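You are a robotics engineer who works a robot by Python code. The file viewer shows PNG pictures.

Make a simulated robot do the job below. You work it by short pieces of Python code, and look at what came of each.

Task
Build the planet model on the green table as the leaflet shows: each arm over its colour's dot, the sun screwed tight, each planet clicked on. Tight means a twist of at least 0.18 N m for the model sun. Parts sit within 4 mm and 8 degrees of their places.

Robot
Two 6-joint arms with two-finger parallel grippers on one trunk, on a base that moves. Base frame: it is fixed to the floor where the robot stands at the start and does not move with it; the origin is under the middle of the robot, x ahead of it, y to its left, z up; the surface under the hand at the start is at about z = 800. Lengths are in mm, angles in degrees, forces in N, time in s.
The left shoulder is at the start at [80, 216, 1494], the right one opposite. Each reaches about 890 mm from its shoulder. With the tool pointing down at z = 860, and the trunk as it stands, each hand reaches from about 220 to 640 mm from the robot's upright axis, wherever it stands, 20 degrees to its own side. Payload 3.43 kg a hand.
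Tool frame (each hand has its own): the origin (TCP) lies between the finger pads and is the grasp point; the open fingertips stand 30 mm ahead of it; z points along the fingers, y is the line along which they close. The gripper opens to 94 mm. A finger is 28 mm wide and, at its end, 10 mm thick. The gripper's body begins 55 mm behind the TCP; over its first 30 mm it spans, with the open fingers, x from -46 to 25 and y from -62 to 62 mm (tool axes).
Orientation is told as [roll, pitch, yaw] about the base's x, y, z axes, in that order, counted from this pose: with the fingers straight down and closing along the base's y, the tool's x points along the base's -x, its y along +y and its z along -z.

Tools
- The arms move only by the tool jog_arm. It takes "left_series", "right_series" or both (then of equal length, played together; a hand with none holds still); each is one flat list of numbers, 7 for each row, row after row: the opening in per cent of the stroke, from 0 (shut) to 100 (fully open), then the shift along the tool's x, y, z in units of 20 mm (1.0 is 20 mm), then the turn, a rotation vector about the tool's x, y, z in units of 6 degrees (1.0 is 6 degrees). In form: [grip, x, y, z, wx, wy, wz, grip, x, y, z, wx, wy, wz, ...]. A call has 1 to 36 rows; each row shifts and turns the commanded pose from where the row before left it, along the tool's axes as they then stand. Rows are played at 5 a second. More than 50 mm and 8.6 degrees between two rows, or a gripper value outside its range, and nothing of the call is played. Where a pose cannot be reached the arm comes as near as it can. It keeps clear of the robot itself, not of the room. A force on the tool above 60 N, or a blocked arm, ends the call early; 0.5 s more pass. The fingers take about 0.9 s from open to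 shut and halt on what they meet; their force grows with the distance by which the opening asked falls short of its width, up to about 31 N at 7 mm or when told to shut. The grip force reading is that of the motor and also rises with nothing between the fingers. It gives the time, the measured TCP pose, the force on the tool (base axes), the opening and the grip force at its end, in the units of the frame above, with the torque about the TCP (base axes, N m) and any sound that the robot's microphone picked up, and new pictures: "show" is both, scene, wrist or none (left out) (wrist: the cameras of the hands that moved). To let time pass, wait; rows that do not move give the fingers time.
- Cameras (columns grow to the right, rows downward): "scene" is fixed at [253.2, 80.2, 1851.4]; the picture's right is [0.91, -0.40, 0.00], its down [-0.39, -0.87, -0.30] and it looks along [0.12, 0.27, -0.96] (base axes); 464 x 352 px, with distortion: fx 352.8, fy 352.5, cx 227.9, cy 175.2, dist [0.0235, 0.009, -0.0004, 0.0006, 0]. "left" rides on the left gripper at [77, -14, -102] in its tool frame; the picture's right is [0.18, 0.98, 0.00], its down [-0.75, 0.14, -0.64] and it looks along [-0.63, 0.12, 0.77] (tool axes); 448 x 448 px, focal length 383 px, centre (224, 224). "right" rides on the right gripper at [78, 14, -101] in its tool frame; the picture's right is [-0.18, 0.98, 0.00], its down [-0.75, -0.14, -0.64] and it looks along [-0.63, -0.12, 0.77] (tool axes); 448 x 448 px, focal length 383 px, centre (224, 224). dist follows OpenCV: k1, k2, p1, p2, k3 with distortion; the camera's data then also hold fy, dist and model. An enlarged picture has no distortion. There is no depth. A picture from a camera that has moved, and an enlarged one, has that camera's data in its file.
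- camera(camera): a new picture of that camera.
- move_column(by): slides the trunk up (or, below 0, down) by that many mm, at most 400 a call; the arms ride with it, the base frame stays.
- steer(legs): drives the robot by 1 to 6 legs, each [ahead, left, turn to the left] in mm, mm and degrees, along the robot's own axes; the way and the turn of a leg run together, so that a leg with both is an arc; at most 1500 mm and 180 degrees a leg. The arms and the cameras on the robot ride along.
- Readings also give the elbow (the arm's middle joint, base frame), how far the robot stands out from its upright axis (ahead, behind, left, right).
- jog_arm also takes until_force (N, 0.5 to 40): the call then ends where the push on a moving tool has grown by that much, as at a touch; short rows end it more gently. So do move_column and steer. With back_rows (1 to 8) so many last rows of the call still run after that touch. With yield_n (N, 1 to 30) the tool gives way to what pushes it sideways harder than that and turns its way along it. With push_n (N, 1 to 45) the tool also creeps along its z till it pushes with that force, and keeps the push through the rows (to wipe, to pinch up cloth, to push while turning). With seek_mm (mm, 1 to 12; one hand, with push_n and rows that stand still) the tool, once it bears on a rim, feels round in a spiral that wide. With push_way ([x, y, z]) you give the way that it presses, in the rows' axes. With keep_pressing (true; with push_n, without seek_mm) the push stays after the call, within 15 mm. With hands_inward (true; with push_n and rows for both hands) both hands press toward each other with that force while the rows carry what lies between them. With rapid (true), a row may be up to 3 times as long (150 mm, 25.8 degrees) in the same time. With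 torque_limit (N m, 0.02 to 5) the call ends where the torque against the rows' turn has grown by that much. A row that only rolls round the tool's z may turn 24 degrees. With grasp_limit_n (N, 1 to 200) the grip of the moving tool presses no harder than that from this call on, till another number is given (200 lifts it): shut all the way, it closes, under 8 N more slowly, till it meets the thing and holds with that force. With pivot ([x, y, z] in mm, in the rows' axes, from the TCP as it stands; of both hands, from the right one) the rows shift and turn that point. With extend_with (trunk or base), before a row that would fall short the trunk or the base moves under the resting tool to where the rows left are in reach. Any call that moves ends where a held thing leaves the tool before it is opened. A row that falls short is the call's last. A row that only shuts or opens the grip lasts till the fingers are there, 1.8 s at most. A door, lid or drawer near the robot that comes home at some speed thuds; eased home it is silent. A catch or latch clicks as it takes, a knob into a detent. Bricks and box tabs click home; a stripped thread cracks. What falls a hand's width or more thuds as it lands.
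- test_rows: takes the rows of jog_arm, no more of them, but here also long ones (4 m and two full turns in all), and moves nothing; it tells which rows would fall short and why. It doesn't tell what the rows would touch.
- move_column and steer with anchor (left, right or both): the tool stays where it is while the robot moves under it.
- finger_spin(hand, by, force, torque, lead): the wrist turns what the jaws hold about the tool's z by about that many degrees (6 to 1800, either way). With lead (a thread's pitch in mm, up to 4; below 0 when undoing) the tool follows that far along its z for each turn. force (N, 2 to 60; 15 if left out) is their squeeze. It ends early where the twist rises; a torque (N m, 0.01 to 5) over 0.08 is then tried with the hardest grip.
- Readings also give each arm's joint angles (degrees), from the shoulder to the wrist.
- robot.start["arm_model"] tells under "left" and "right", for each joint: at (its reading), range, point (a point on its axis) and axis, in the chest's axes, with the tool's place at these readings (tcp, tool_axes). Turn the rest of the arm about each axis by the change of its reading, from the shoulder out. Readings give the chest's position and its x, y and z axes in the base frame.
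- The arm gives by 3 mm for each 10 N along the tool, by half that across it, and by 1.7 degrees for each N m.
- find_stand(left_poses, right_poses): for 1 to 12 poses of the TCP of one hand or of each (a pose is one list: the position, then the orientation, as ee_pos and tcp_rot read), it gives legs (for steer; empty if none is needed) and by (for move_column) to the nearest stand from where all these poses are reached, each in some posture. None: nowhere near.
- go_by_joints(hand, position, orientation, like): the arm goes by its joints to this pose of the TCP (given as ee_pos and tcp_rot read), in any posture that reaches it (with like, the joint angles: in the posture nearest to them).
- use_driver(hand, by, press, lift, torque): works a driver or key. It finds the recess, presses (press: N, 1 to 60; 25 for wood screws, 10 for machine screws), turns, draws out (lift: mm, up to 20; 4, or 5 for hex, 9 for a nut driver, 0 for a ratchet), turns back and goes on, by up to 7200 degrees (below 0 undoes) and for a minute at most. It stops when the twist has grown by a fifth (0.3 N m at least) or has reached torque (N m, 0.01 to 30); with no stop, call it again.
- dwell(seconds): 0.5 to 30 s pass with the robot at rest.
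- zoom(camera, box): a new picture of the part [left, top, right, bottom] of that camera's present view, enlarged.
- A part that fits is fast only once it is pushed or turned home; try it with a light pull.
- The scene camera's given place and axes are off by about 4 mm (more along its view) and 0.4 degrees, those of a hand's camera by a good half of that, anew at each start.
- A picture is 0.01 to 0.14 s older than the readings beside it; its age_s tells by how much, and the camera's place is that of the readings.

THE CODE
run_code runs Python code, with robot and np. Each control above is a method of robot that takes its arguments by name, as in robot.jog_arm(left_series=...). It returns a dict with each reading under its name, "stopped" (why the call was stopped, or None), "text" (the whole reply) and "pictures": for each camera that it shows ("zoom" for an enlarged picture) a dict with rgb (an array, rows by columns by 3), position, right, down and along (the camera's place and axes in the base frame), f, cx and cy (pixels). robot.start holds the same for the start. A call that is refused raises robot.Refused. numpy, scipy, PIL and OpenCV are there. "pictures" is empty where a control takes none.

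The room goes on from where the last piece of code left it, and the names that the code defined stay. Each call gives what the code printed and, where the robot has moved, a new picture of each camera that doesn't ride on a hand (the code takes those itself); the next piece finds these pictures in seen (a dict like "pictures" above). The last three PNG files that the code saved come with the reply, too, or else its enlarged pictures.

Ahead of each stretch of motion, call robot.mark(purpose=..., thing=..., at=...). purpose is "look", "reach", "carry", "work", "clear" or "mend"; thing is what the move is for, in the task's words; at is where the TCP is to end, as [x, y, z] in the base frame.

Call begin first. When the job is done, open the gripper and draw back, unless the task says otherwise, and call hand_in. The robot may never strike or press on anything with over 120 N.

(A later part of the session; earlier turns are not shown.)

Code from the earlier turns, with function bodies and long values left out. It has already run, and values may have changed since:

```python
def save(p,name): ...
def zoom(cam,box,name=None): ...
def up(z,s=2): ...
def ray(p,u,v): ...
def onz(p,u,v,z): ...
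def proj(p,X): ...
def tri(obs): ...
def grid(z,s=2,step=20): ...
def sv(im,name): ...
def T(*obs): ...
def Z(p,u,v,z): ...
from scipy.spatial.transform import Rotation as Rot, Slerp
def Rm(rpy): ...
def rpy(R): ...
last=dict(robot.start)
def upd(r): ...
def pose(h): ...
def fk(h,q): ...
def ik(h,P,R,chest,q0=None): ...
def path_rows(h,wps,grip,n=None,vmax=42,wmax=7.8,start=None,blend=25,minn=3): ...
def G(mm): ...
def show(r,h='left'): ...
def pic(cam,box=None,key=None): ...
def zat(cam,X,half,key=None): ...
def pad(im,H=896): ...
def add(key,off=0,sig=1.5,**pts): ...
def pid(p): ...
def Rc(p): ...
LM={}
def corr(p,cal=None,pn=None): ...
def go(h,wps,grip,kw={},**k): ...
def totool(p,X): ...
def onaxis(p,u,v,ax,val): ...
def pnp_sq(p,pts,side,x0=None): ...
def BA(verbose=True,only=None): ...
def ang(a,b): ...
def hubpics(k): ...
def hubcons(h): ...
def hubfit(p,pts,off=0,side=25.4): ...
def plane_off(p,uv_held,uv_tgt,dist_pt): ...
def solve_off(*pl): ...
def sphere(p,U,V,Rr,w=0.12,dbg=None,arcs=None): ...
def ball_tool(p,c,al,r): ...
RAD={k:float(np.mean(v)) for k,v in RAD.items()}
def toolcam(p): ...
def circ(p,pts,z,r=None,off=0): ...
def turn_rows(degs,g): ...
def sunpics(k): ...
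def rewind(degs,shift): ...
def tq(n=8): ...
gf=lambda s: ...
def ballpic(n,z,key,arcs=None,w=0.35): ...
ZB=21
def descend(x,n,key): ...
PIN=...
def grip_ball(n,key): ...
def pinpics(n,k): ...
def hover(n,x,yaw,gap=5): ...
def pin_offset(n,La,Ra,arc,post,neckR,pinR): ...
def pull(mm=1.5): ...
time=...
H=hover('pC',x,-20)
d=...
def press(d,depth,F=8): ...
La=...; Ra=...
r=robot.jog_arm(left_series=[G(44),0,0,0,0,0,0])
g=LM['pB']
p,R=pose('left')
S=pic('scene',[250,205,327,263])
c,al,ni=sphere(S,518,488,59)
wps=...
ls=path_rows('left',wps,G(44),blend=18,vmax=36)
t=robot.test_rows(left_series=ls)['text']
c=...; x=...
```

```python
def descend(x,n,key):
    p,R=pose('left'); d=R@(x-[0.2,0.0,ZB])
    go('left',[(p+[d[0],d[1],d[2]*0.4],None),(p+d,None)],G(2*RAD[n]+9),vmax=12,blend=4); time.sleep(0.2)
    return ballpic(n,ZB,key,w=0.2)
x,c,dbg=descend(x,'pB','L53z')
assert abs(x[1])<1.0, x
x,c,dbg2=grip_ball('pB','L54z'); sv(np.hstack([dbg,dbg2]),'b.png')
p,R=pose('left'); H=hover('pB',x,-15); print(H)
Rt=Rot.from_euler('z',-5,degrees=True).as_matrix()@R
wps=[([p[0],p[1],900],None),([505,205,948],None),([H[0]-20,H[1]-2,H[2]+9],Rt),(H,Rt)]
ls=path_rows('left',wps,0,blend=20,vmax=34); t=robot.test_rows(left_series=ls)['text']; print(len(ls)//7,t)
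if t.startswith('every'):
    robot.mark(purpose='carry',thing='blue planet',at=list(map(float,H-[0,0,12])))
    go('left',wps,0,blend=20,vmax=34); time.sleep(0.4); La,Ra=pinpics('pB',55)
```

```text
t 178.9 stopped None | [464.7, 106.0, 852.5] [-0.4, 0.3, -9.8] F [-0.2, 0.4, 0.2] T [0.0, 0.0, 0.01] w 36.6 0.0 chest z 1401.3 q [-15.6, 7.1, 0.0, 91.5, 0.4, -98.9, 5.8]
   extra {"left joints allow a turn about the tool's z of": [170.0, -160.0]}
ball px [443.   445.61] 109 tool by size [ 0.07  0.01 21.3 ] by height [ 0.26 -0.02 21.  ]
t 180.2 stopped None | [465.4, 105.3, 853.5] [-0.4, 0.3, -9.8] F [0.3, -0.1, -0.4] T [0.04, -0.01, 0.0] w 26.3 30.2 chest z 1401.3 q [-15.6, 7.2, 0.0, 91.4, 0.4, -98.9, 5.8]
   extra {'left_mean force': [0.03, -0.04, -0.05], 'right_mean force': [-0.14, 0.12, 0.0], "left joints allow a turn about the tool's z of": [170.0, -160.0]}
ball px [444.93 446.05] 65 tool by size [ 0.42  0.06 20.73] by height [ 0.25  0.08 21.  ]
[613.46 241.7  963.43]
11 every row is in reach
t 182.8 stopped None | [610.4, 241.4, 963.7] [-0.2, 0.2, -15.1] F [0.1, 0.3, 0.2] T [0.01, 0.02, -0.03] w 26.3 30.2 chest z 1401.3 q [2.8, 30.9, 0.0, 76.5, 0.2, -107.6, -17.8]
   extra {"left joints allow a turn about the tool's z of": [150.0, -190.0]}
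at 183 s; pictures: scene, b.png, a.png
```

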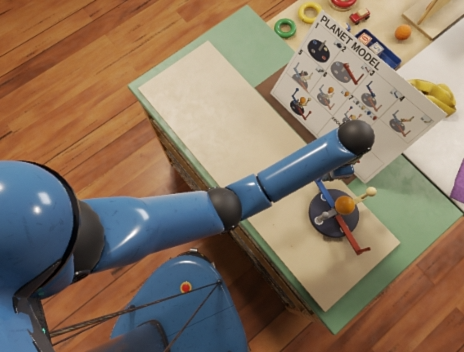

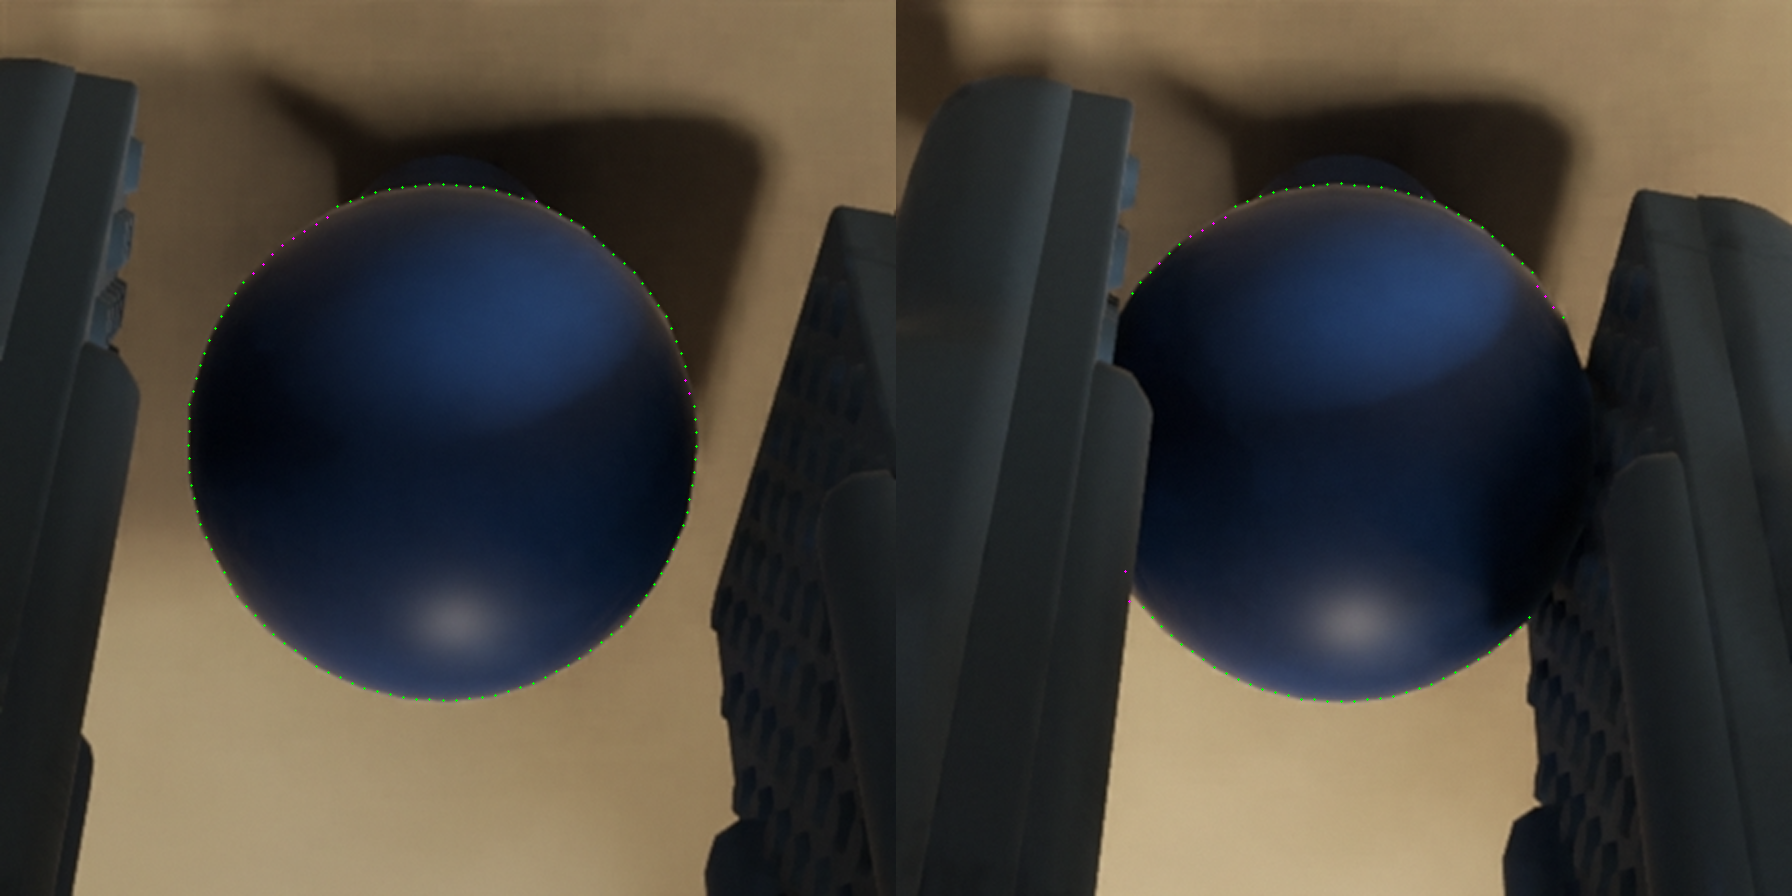

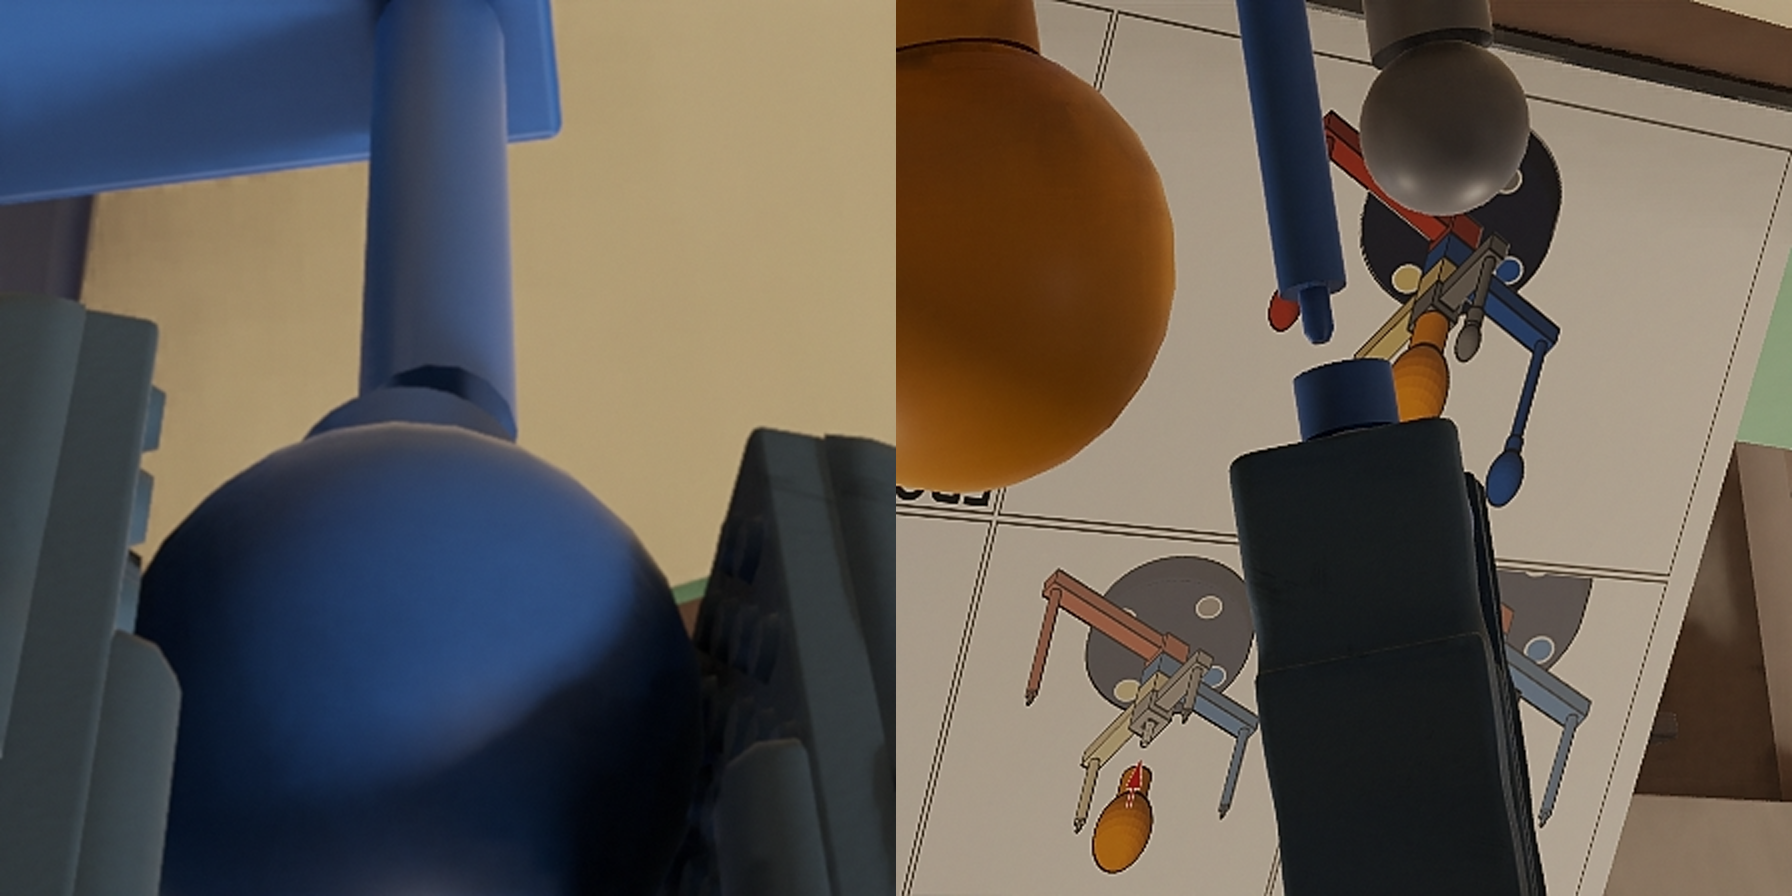

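```python
def pin_offset(n,La,Ra,arc,post,neckR,pinR):
    nk=circ(La,arc,ZB+RAD[n]+8,r=6.42); print(nk); hc=2*proj(toolcam(La),nk[0])
    d=solve_off(plane_off(La,hc,post,PIN[n]),plane_off(Ra,(neckR[0]-896,neckR[1]),(pinR[0]-896,pinR[1]),PIN[n])); print('offset',d); return d
arcB=[(303,439),(328,411),(360,394),(405,385),(450,393),(485,411),(510,439)]
d=pin_offset('pB',La,Ra,arcB,(438,436),(1342,371),(1313,291))
p,R=pose('left')
go('left',[(p+[d[0]*0.95,d[1]*0.95,-2.5],None)],0,vmax=3); time.sleep(0.3); La,Ra=pinpics('pB',56)
```

```text
(array([ 0.24,  0.08, 42.9 ]), np.float64(6.42), np.float64(0.09750618780828635))
  plane [0.1 1. ] 1.62 z held,target [917.1 909.7]
  plane [-0.94  0.34] -2.24 z held,target [920.  908.7]
offset [2.88 1.35]
t 183.9 stopped None | [615.4, 244.1, 959.9] [-0.3, 0.2, -15.1] F [0.4, -1.0, 0.3] T [0.02, 0.0, 0.04] w 26.3 30.8 chest z 1401.3 q [3.0, 31.5, 0.0, 75.0, 0.2, -106.6, -17.9]
   extra {"left joints allow a turn about the tool's z of": [150.0, -190.0]}
at 184 s; pictures: scene, a.png
```

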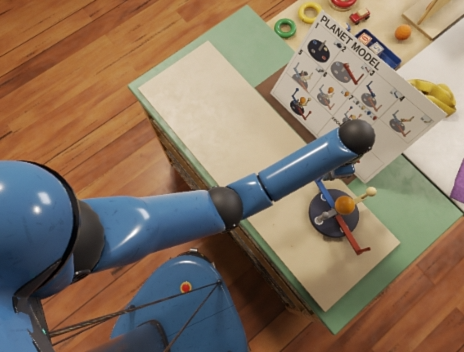

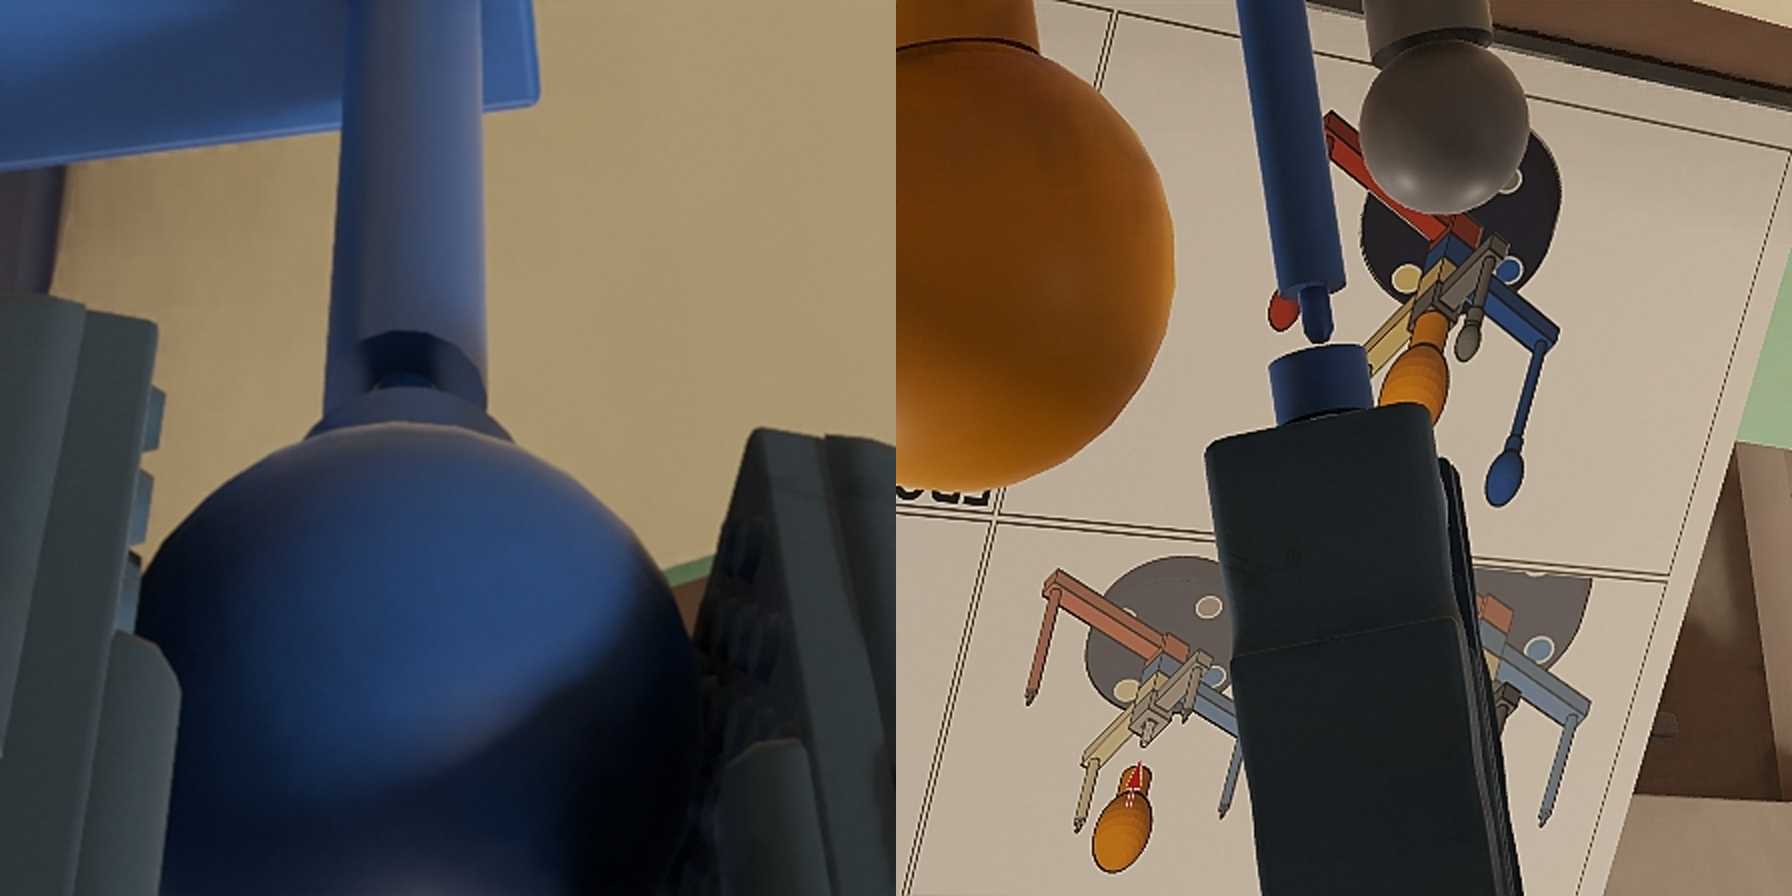

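```python
d=pin_offset('pB',La,Ra,arcB,(405,402),(1317,356),(1313,290))
assert np.abs(d).max()<1.3
robot.mark(purpose='work',thing='blue planet',at=list(map(float,H-[0,0,13])))
r=press(d,14); La,Ra=pinpics('pB',57); sv(np.hstack([up(La),up(Ra)]),'b.png')
if r.get('heard')=='snap': r=pull(float(np.clip((r['left_force'][2]+2.3)/2.25,0.8,4.8))); La,Ra=pinpics('pB',58)
```

```text
(array([ 0.24,  0.08, 42.9 ]), np.float64(6.42), np.float64(0.09750618780828635))
  plane [0.1  0.99] -0.22 z held,target [920.7 909.9]
  plane [-0.94  0.35] 0.73 z held,target [917.4 908.5]
offset [-0.82 -0.13]
t 186.7 stopped stopped in row 12 (left hand): the force on the tool changed by as much as was asked; the commanded pose now lies on the row's line, as far along as the tool got | [613.8, 242.1, 950.4] [-0.3, 0.2, -15.1] F [0.3, 0.8, -0.1] T [-0.03, 0.04, 0.0] w 26.3 30.1 chest z 1401.2 q [3.0, 31.1, 0.0, 73.9, 0.2, -105.2, -17.9]
   extra {"left joints allow a turn about the tool's z of": [150.0, -190.0], 'heard': 'snap', 'stopped in row 12 (left hand)': "the force on the tool changed by as much as was asked; the commanded pose now lies on the row's line, as far along as the tool got"}
t 187.6 stopped None | [614.0, 242.2, 950.4] [-0.4, 0.3, -15.0] F [-3.7, -1.1, 1.0] T [-0.04, 0.08, 0.02] w 26.3 30.3 chest z 1401.3 q [3.0, 31.3, 0.0, 73.5, 0.3, -105.2, -17.9]
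   extra {'left_mean force': [-3.17, -1.14, 0.53], 'right_mean force': [-0.27, 0.29, -0.02], "left joints allow a turn about the tool's z of": [150.0, -190.0]}
at 188 s; pictures: scene, b.png, a.png
```

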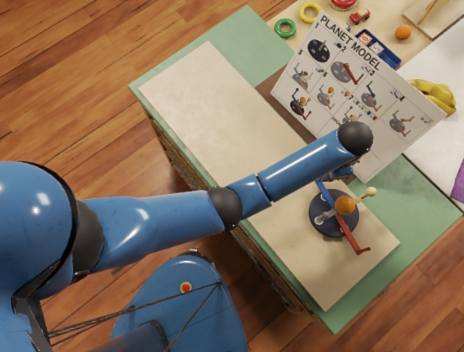

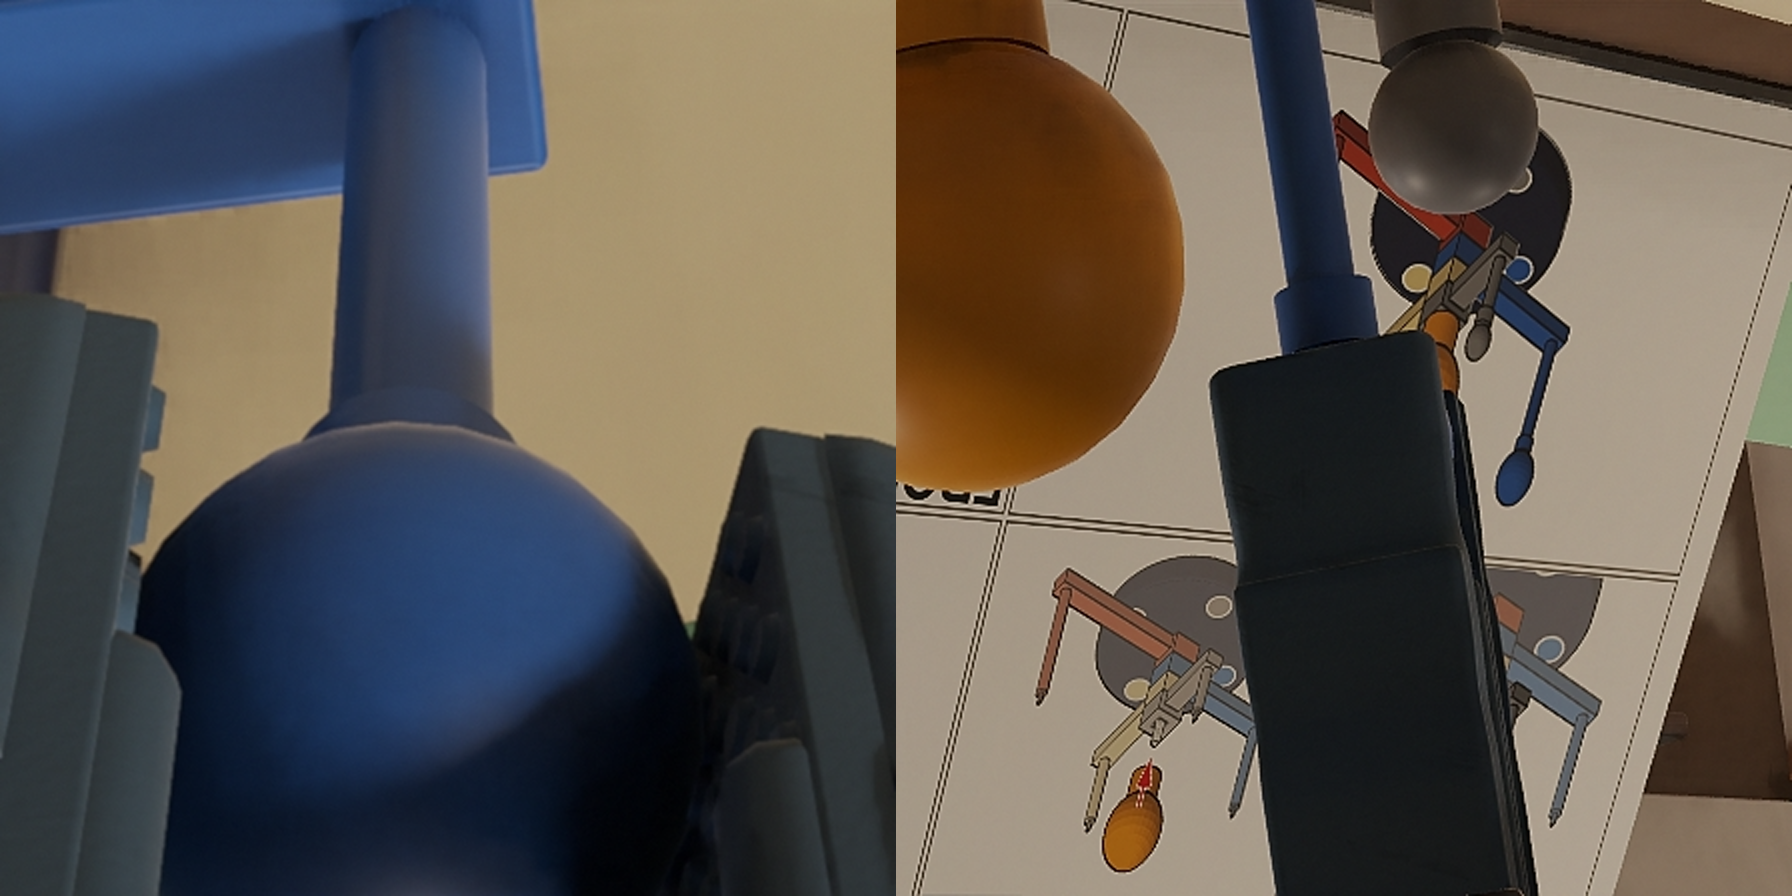

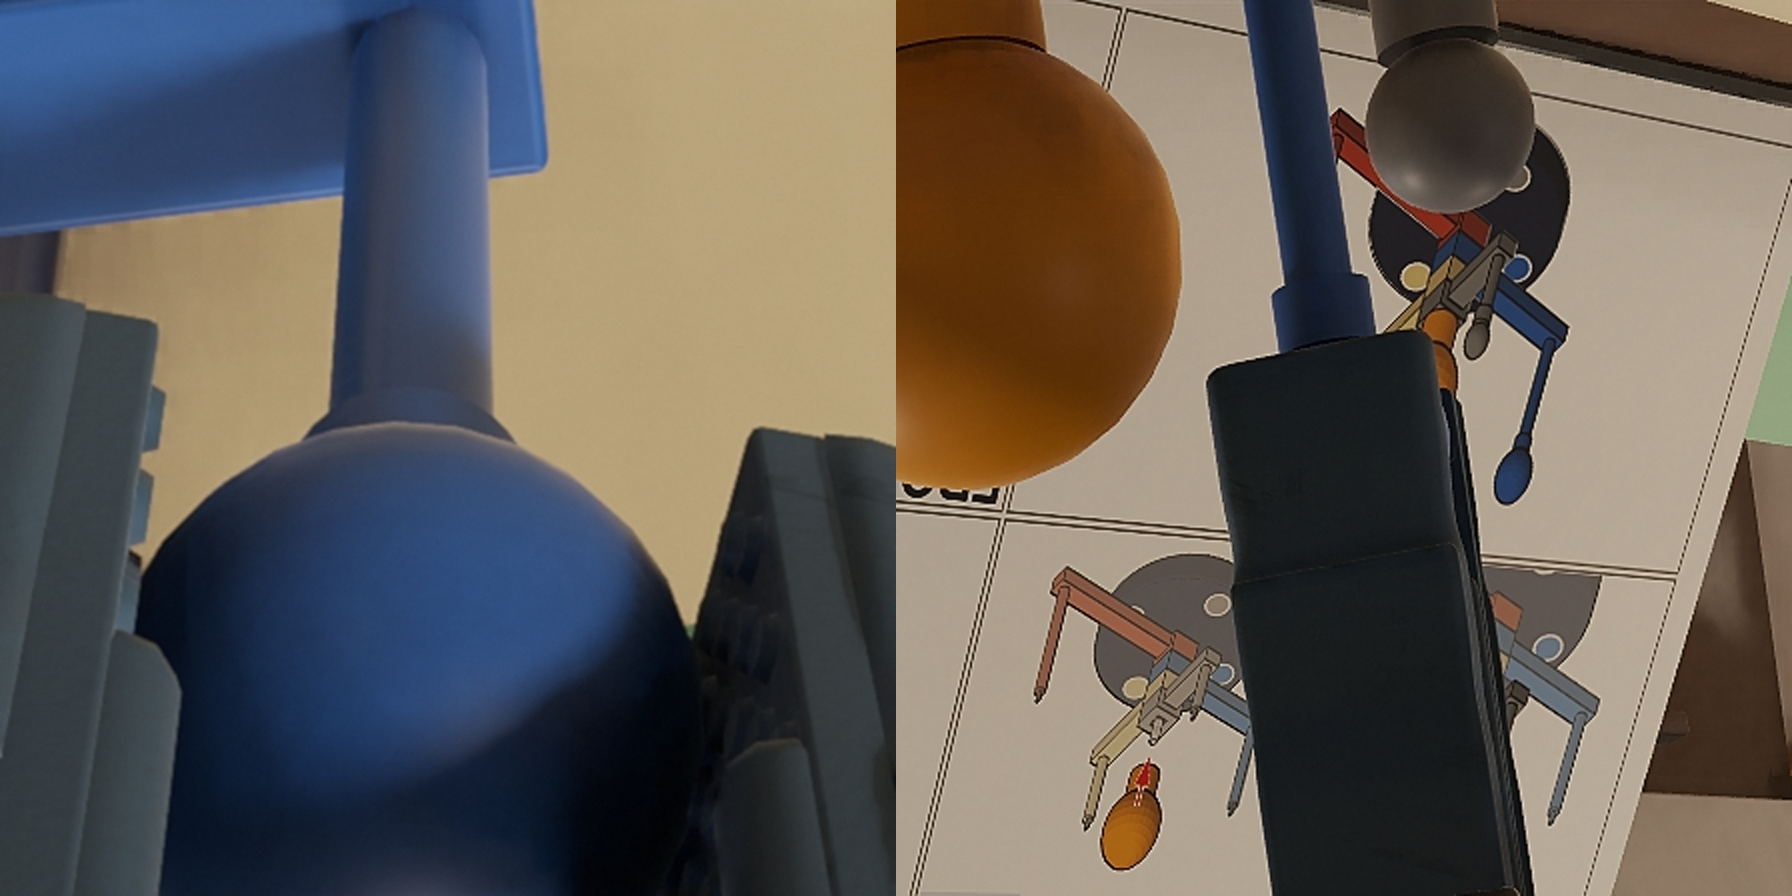

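```python
r=pull(1.3)
assert r['left_mean force'][2]<-1.2
robot.mark(purpose='clear',thing='blue planet',at=[613,242,985])
r=robot.jog_arm(left_series=[G(42),0,0,0,0,0,0]); show(r)
g=LM['pR']; p,R=pose('left')
Rp=pic('right',[328,0,448,120]); c,al,ni=sphere(Rp,543,272,60); print(c,ni)
wps=[([p[0],p[1],986],None),([520,252,962],[0,0,-12]),([g[0]+1,g[1],910],[0,0,-10]),([g[0]+1,g[1],876],[0,0,-10])]
ls=path_rows('left',wps,G(42),blend=18,vmax=36); t=robot.test_rows(left_series=ls)['text']; print(len(ls)//7,t)
if t.startswith('every') and ni>80 and np.abs(c-[543,272]).max()<8:
    robot.mark(purpose='reach',thing='red planet',at=[g[0],g[1],849])
    go('left',wps,G(42),blend=18,vmax=36); time.sleep(0.4)
    x,c,dbg=ballpic('pR',last['left_ee_pos'][2]-828,'L59z'); R59=zat('right',[616,130,890],105,'R59'); sv(np.hstack([up(R59),dbg]),'a.png')
```

```text
t 188.5 stopped None | [614.1, 242.2, 950.4] [-0.4, 0.3, -15.1] F [-2.3, -1.7, -3.2] T [0.01, 0.03, 0.01] w 26.3 30.1 chest z 1401.2 q [3.0, 31.3, 0.0, 73.7, 0.3, -105.4, -18.0]
   extra {'left_mean force': [-3.13, -0.67, -2.7], 'right_mean force': [0.07, 0.31, 0.08], "left joints allow a turn about the tool's z of": [150.0, -190.0]}
t 189.7 stopped None | [614.3, 242.1, 950.0] [-0.3, 0.2, -15.1] F [-0.1, 0.0, -0.1] T [0.05, 0.01, 0.02] w 42.2 0.0 chest z 1401.3 q [2.9, 31.2, 0.0, 73.7, 0.2, -105.2, -17.9]
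   extra {'left_mean force': [-0.48, 0.09, 0.66], 'right_mean force': [-0.19, 0.01, -0.09], "left joints allow a turn about the tool's z of": [150.0, -190.0]}
[544.89 270.06] 119
11 every row is in reach
t 192.4 stopped None | [421.6, 259.9, 879.7] [-0.1, -0.3, -10.0] F [0.1, 0.2, 0.4] T [0.01, -0.01, 0.02] w 42.2 0.1 chest z 1401.3 q [7.5, -1.3, 0.0, 106.2, 0.1, -104.6, -17.5]
   extra {"left joints allow a turn about the tool's z of": [150.0, -190.0]}
ball px [459.14 442.45] 108 tool by size [ 0.75  0.53 51.23] by height [ 0.51  0.58 51.7 ]
at 192 s; pictures: scene, a.png
```

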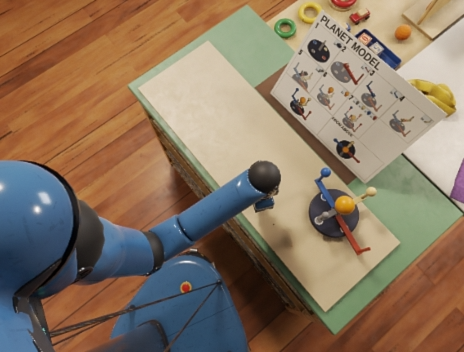

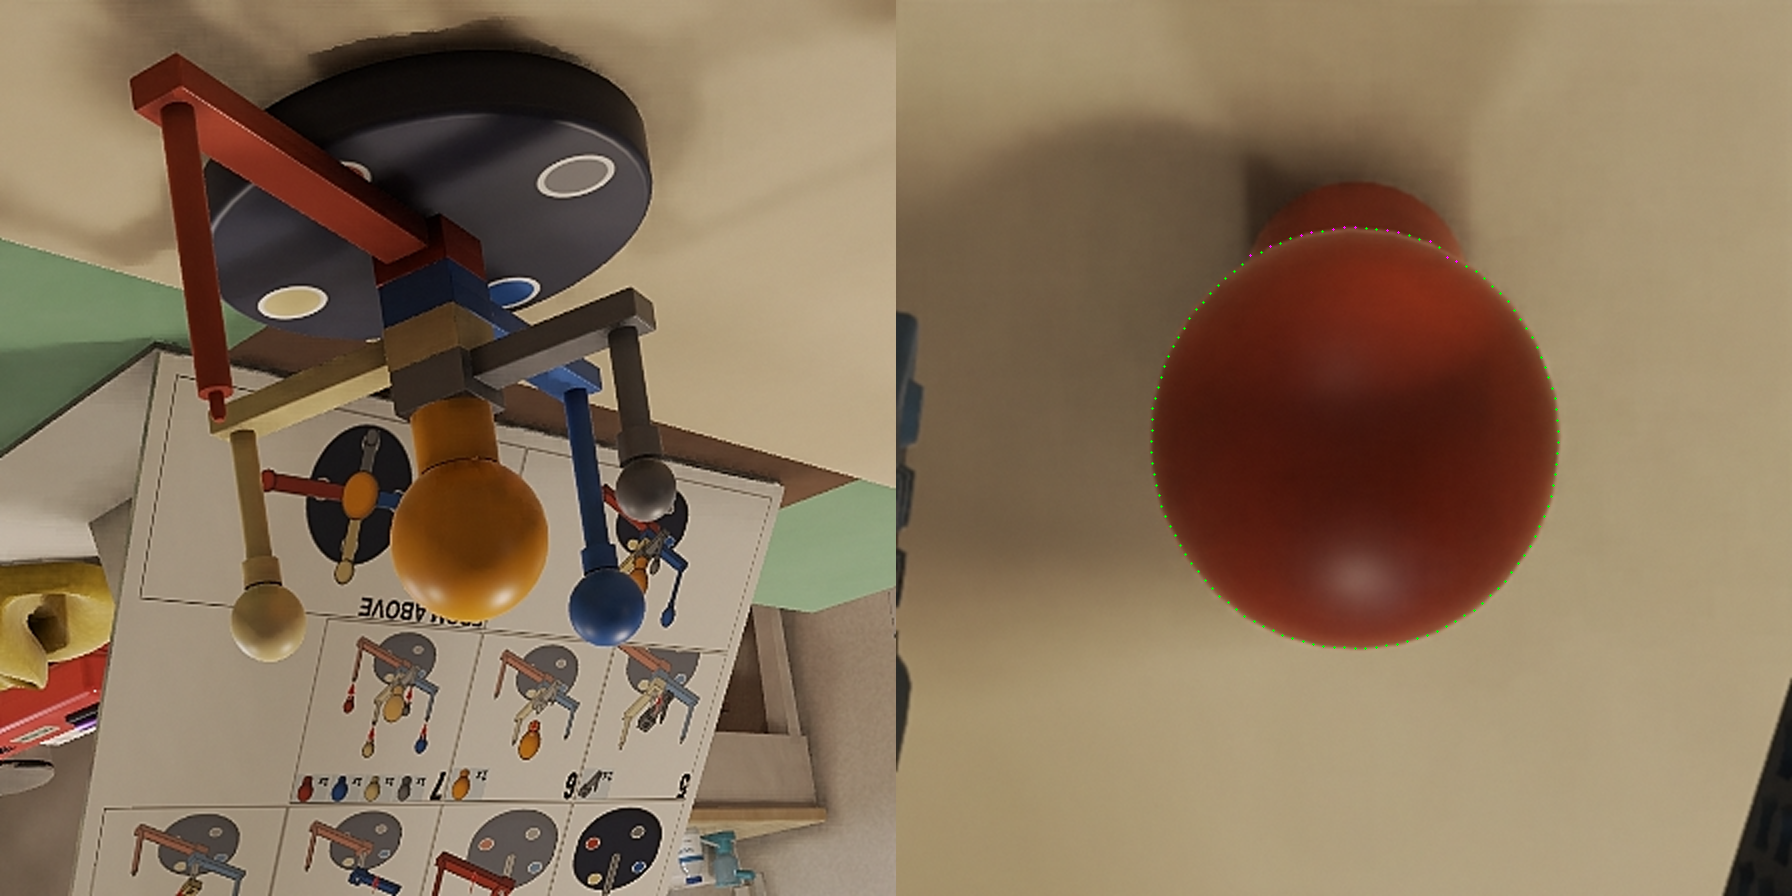

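```python
x,c,dbg=descend(x,'pR','L60z')
assert abs(x[1])<1.0, x
x,c,dbg2=grip_ball('pR','L61z'); sv(np.hstack([dbg,dbg2]),'b.png')
p,R=pose('left'); H=hover('pR',x,-22)+[0.6,0,0]; print(H)
Rt=Rot.from_euler('z',-12,degrees=True).as_matrix()@R
wps=[([p[0],p[1],892],None),([492,85,942],None),([H[0]-20,H[1]+5,H[2]+9],Rt),(H,Rt)]
ls=path_rows('left',wps,0,blend=22,vmax=36); t=robot.test_rows(left_series=ls)['text']; print(len(ls)//7,t)
if t.startswith('every'):
    robot.mark(purpose='carry',thing='red planet',at=list(map(float,H-[0,0,12])))
    go('left',wps,0,blend=22,vmax=36); time.sleep(0.4); La,Ra=pinpics('pR',62)
```

```text
t 194.0 stopped None | [422.9, 261.1, 848.6] [-0.1, -0.2, -10.0] F [-0.1, -0.4, 0.3] T [0.01, 0.01, 0.02] w 31.0 0.0 chest z 1401.3 q [7.7, -1.7, 0.0, 101.2, 0.1, -99.3, -17.7]
   extra {"left joints allow a turn about the tool's z of": [150.0, -190.0]}
ball px [424.22 438.58] 109 tool by size [ 0.62 -0.92 20.75] by height [ 0.46 -0.9  21.  ]
t 195.6 stopped None | [423.1, 260.9, 849.1] [-0.1, -0.2, -10.0] F [-0.7, 0.1, 0.1] T [0.01, 0.03, -0.03] w 20.0 30.5 chest z 1401.3 q [7.6, -1.7, 0.0, 101.2, 0.1, -99.4, -17.6]
   extra {'left_mean force': [-0.19, -0.19, 0.47], 'right_mean force': [0.2, 0.29, -0.08], "left joints allow a turn about the tool's z of": [150.0, -190.0]}
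ball px [446.41 435.64] 63 tool by size [ 1.06  0.04 20.6 ] by height [ 0.81  0.08 21.  ]
[626.36  17.74 960.3 ]
14 every row is in reach
t 198.9 stopped None | [627.6, 16.1, 958.1] [-0.1, 0.0, -21.8] F [0.6, -0.9, -0.1] T [0.0, 0.0, 0.0] w 20.0 30.1 chest z 1401.3 q [-20.0, 40.2, 0.0, 59.2, 0.1, -99.4, -1.8]
   extra {"left joints allow a turn about the tool's z of": [170.0, -170.0]}
at 199 s; pictures: scene, b.png, a.png
```

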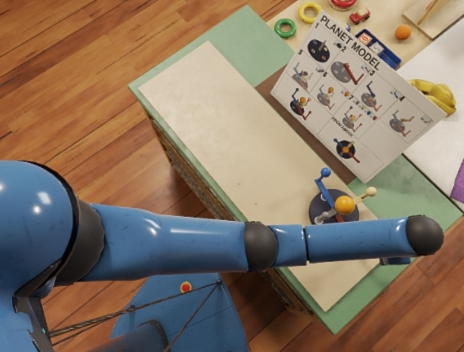

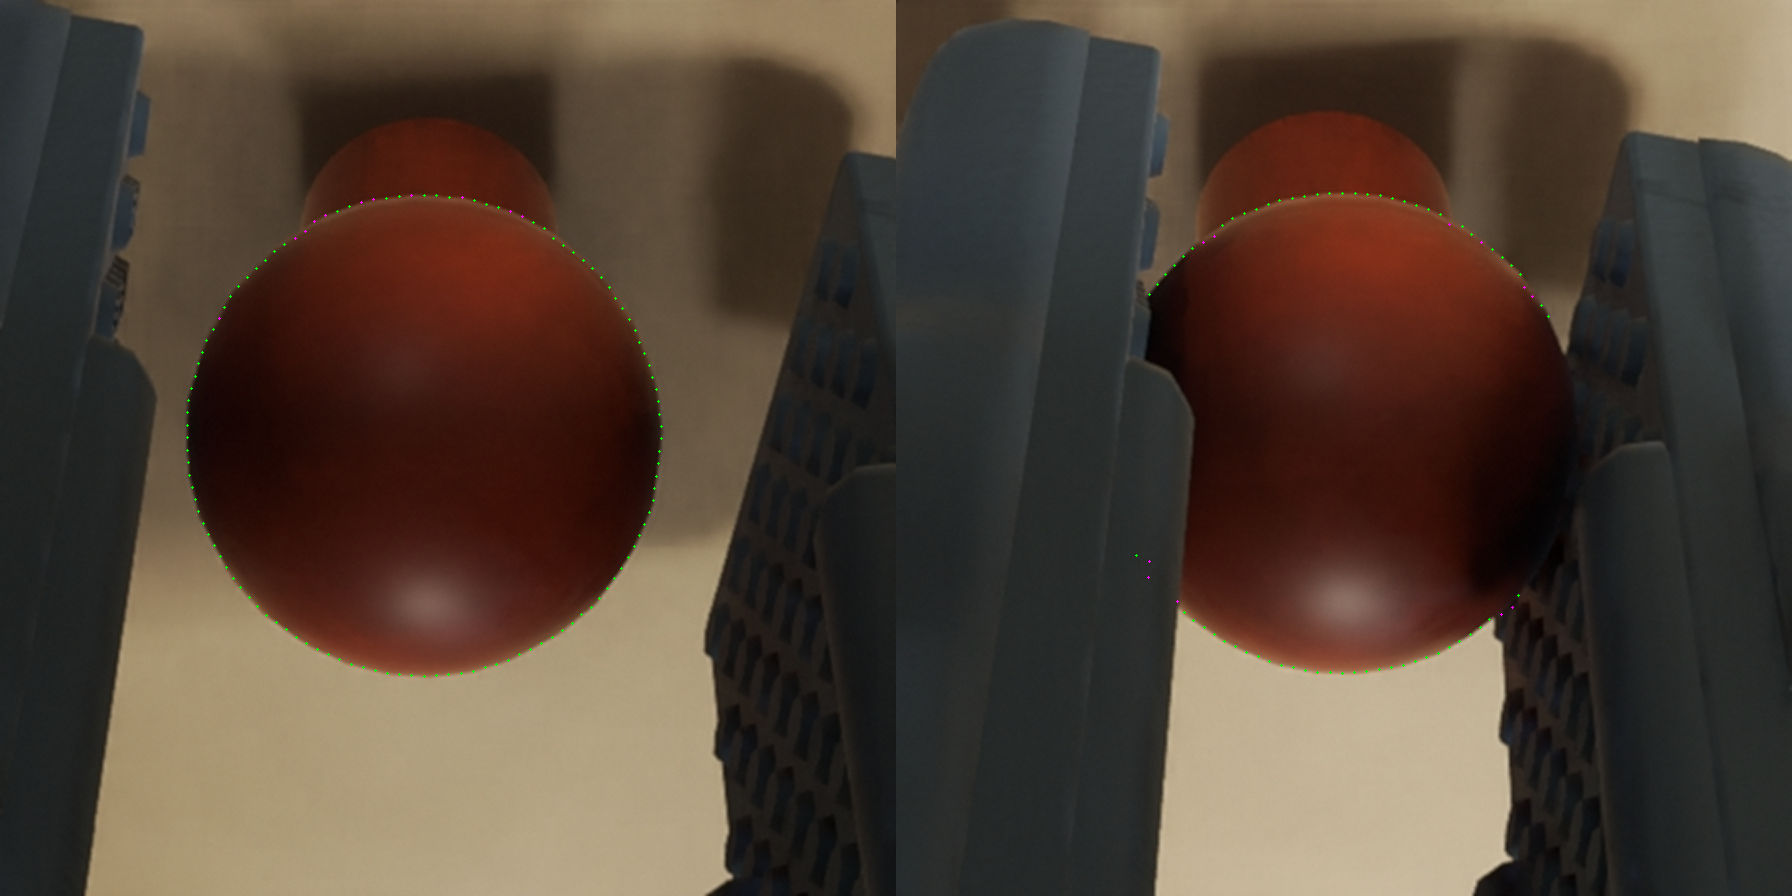

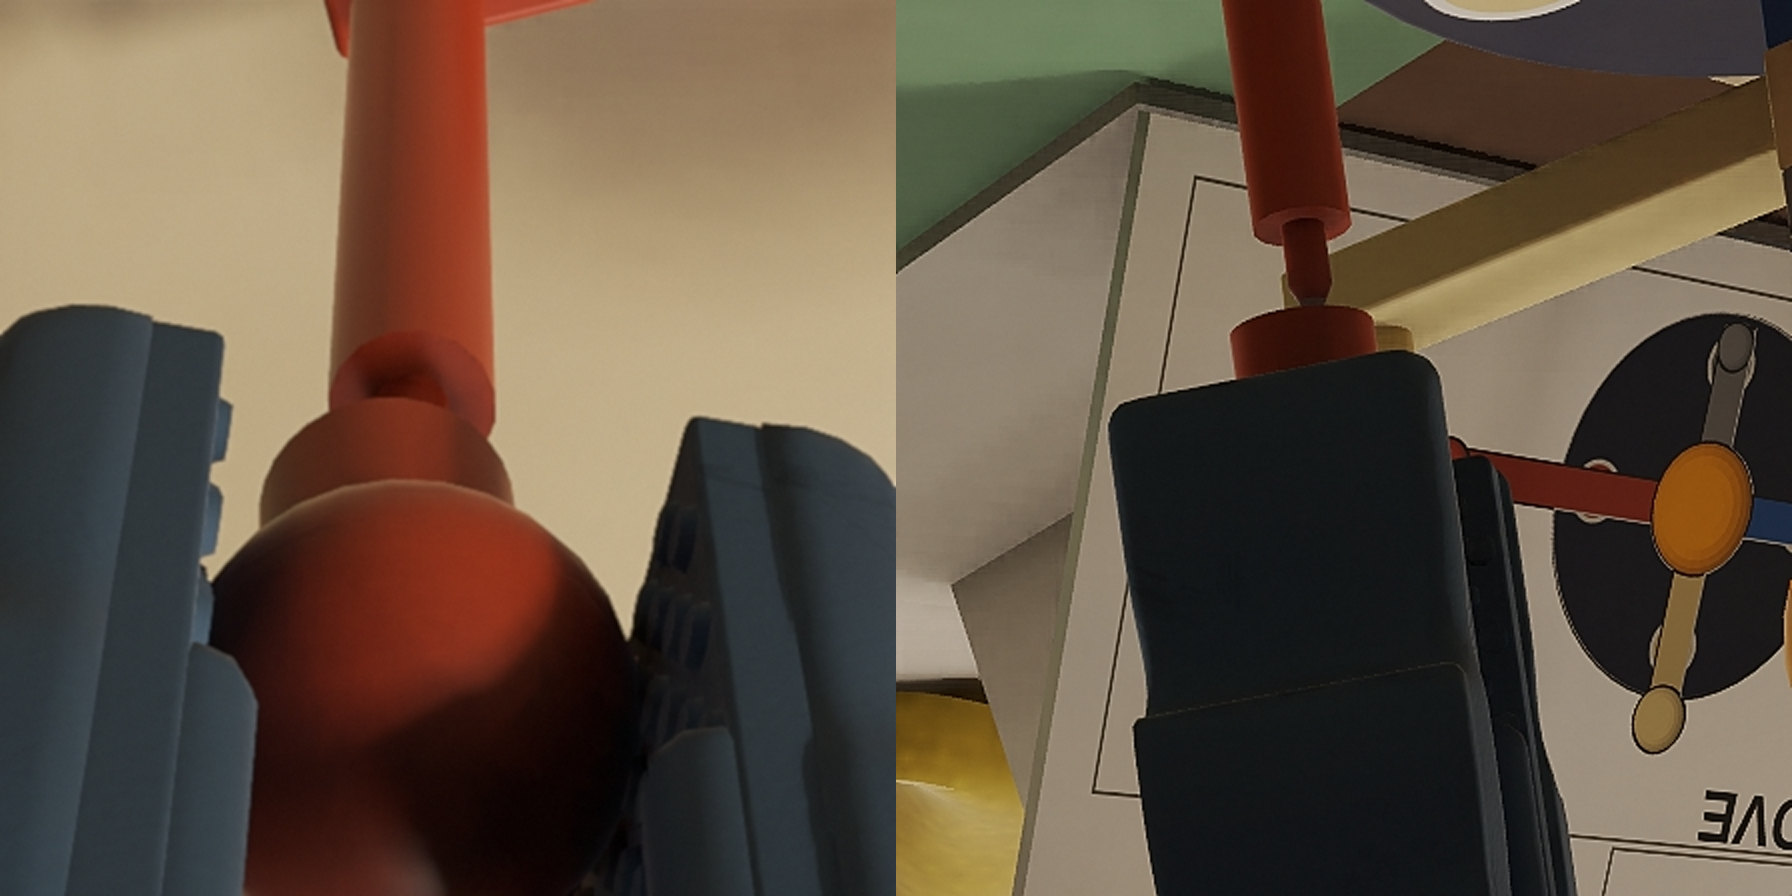

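```python
arcR=[(260,502),(278,452),(325,411),(386,396),(445,409),(492,447),(513,500)]
d=pin_offset('pR',La,Ra,arcR,(412,403),(1302.5,332),(1302,226))
nk=circ(La,arcR,39.9,r=6.42)[0]; p,R=pose('left')
a=R@(nk-[nk[0],0.07,21]); a/=np.linalg.norm(a); ax=np.cross(a,[0,0,-1]); print('tilt',np.degrees(np.linalg.norm(ax)))
Rn=Rot.from_rotvec(ax*0.95).as_matrix()@R; pn=p+R@nk+[d[0],d[1],-0.5]-Rn@nk
go('left',[(pn,Rn)],0,n=3); time.sleep(0.3); La,Ra=pinpics('pR',63)
```

```text
(array([ 1.  , -1.06, 39.9 ]), np.float64(6.42), np.float64(0.037772070044458594))
  plane [0.22 0.98] 1.13 z held,target [922.5 910.8]
  plane [-0.84  0.54] 1.25 z held,target [918.  908.2]
offset [-0.64  1.3 ]
tilt 3.5174264392772763
t 199.9 stopped None | [627.6, 16.6, 957.7] [3.1, -0.1, -21.8] F [0.6, 0.4, -0.4] T [-0.02, 0.0, 0.0] w 20.0 30.8 chest z 1401.3 q [-21.1, 40.0, 0.0, 59.5, -3.2, -99.3, -1.2]
   extra {"left joints allow a turn about the tool's z of": [170.0, -170.0]}
at 200 s; pictures: scene, a.png
```

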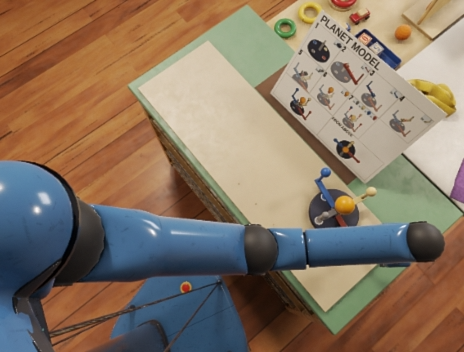

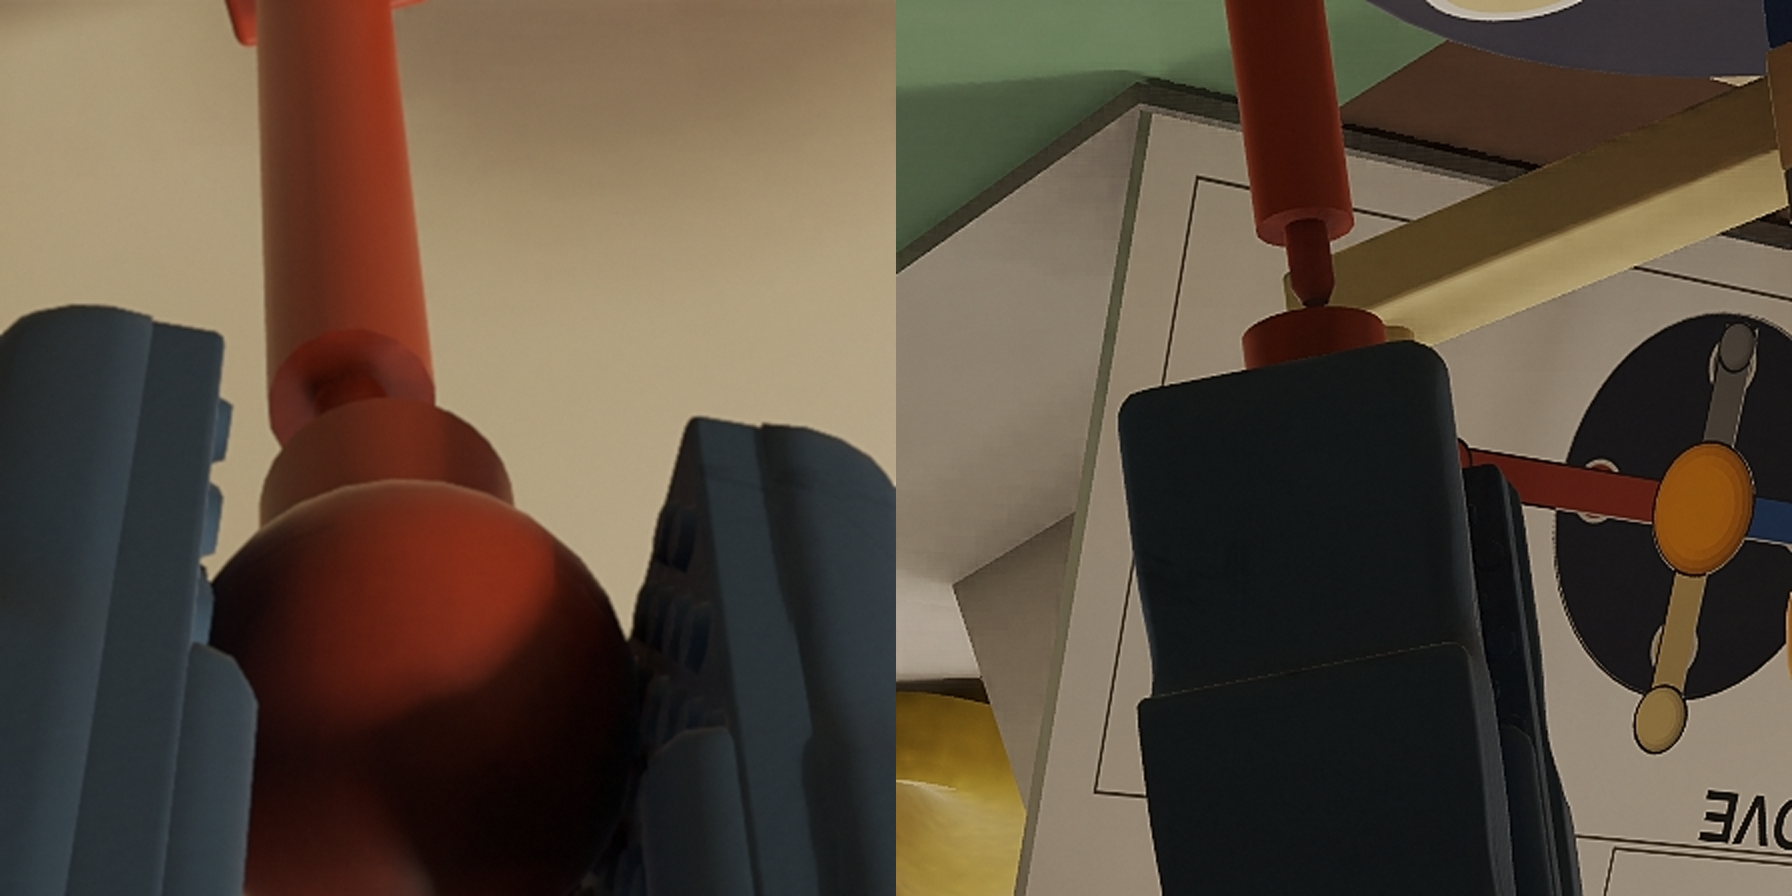

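```python
d=pin_offset('pR',La,Ra,arcR,(352,401),(1312.5,332),(1305,227))
assert np.abs(d).max()<1.6
robot.mark(purpose='work',thing='red planet',at=list(map(float,H-[0,0,13])))
p,R=pose('left'); d=d*0.8
r=go('left',[(p+[d[0],d[1],-0.7],None),(p+[d[0],d[1],-14.5],None)],0,vmax=1.4,blend=0.5,kw=dict(until_force=7.5))
La,Ra=pinpics('pR',64); sv(up(zat('right',[616,130,890],105,'R64')),'b.png')
```

```text
(array([ 1.  , -1.06, 39.9 ]), np.float64(6.42), np.float64(0.037772070044458594))
  plane [0.14 0.99] -1.33 z held,target [921.3 909.4]
  plane [-0.84  0.54] 0.61 z held,target [917.9 908.2]
offset [-1.46 -1.14]
t 203.3 stopped stopped in row 14 (left hand): the force on the tool changed by as much as was asked; the commanded pose now lies on the row's line, as far along as the tool got | [624.4, 16.4, 947.9] [3.3, -0.4, -21.8] F [-0.7, 0.2, 0.4] T [0.04, 0.04, 0.04] w 20.0 30.0 chest z 1401.2 q [-21.3, 39.5, 0.0, 58.6, -3.3, -97.8, -0.9]
   extra {"left joints allow a turn about the tool's z of": [170.0, -170.0], 'heard': 'snap', 'stopped in row 14 (left hand)': "the force on the tool changed by as much as was asked; the commanded pose now lies on the row's line, as far along as the tool got"}
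at 203 s; pictures: scene, a.png, b.png
```

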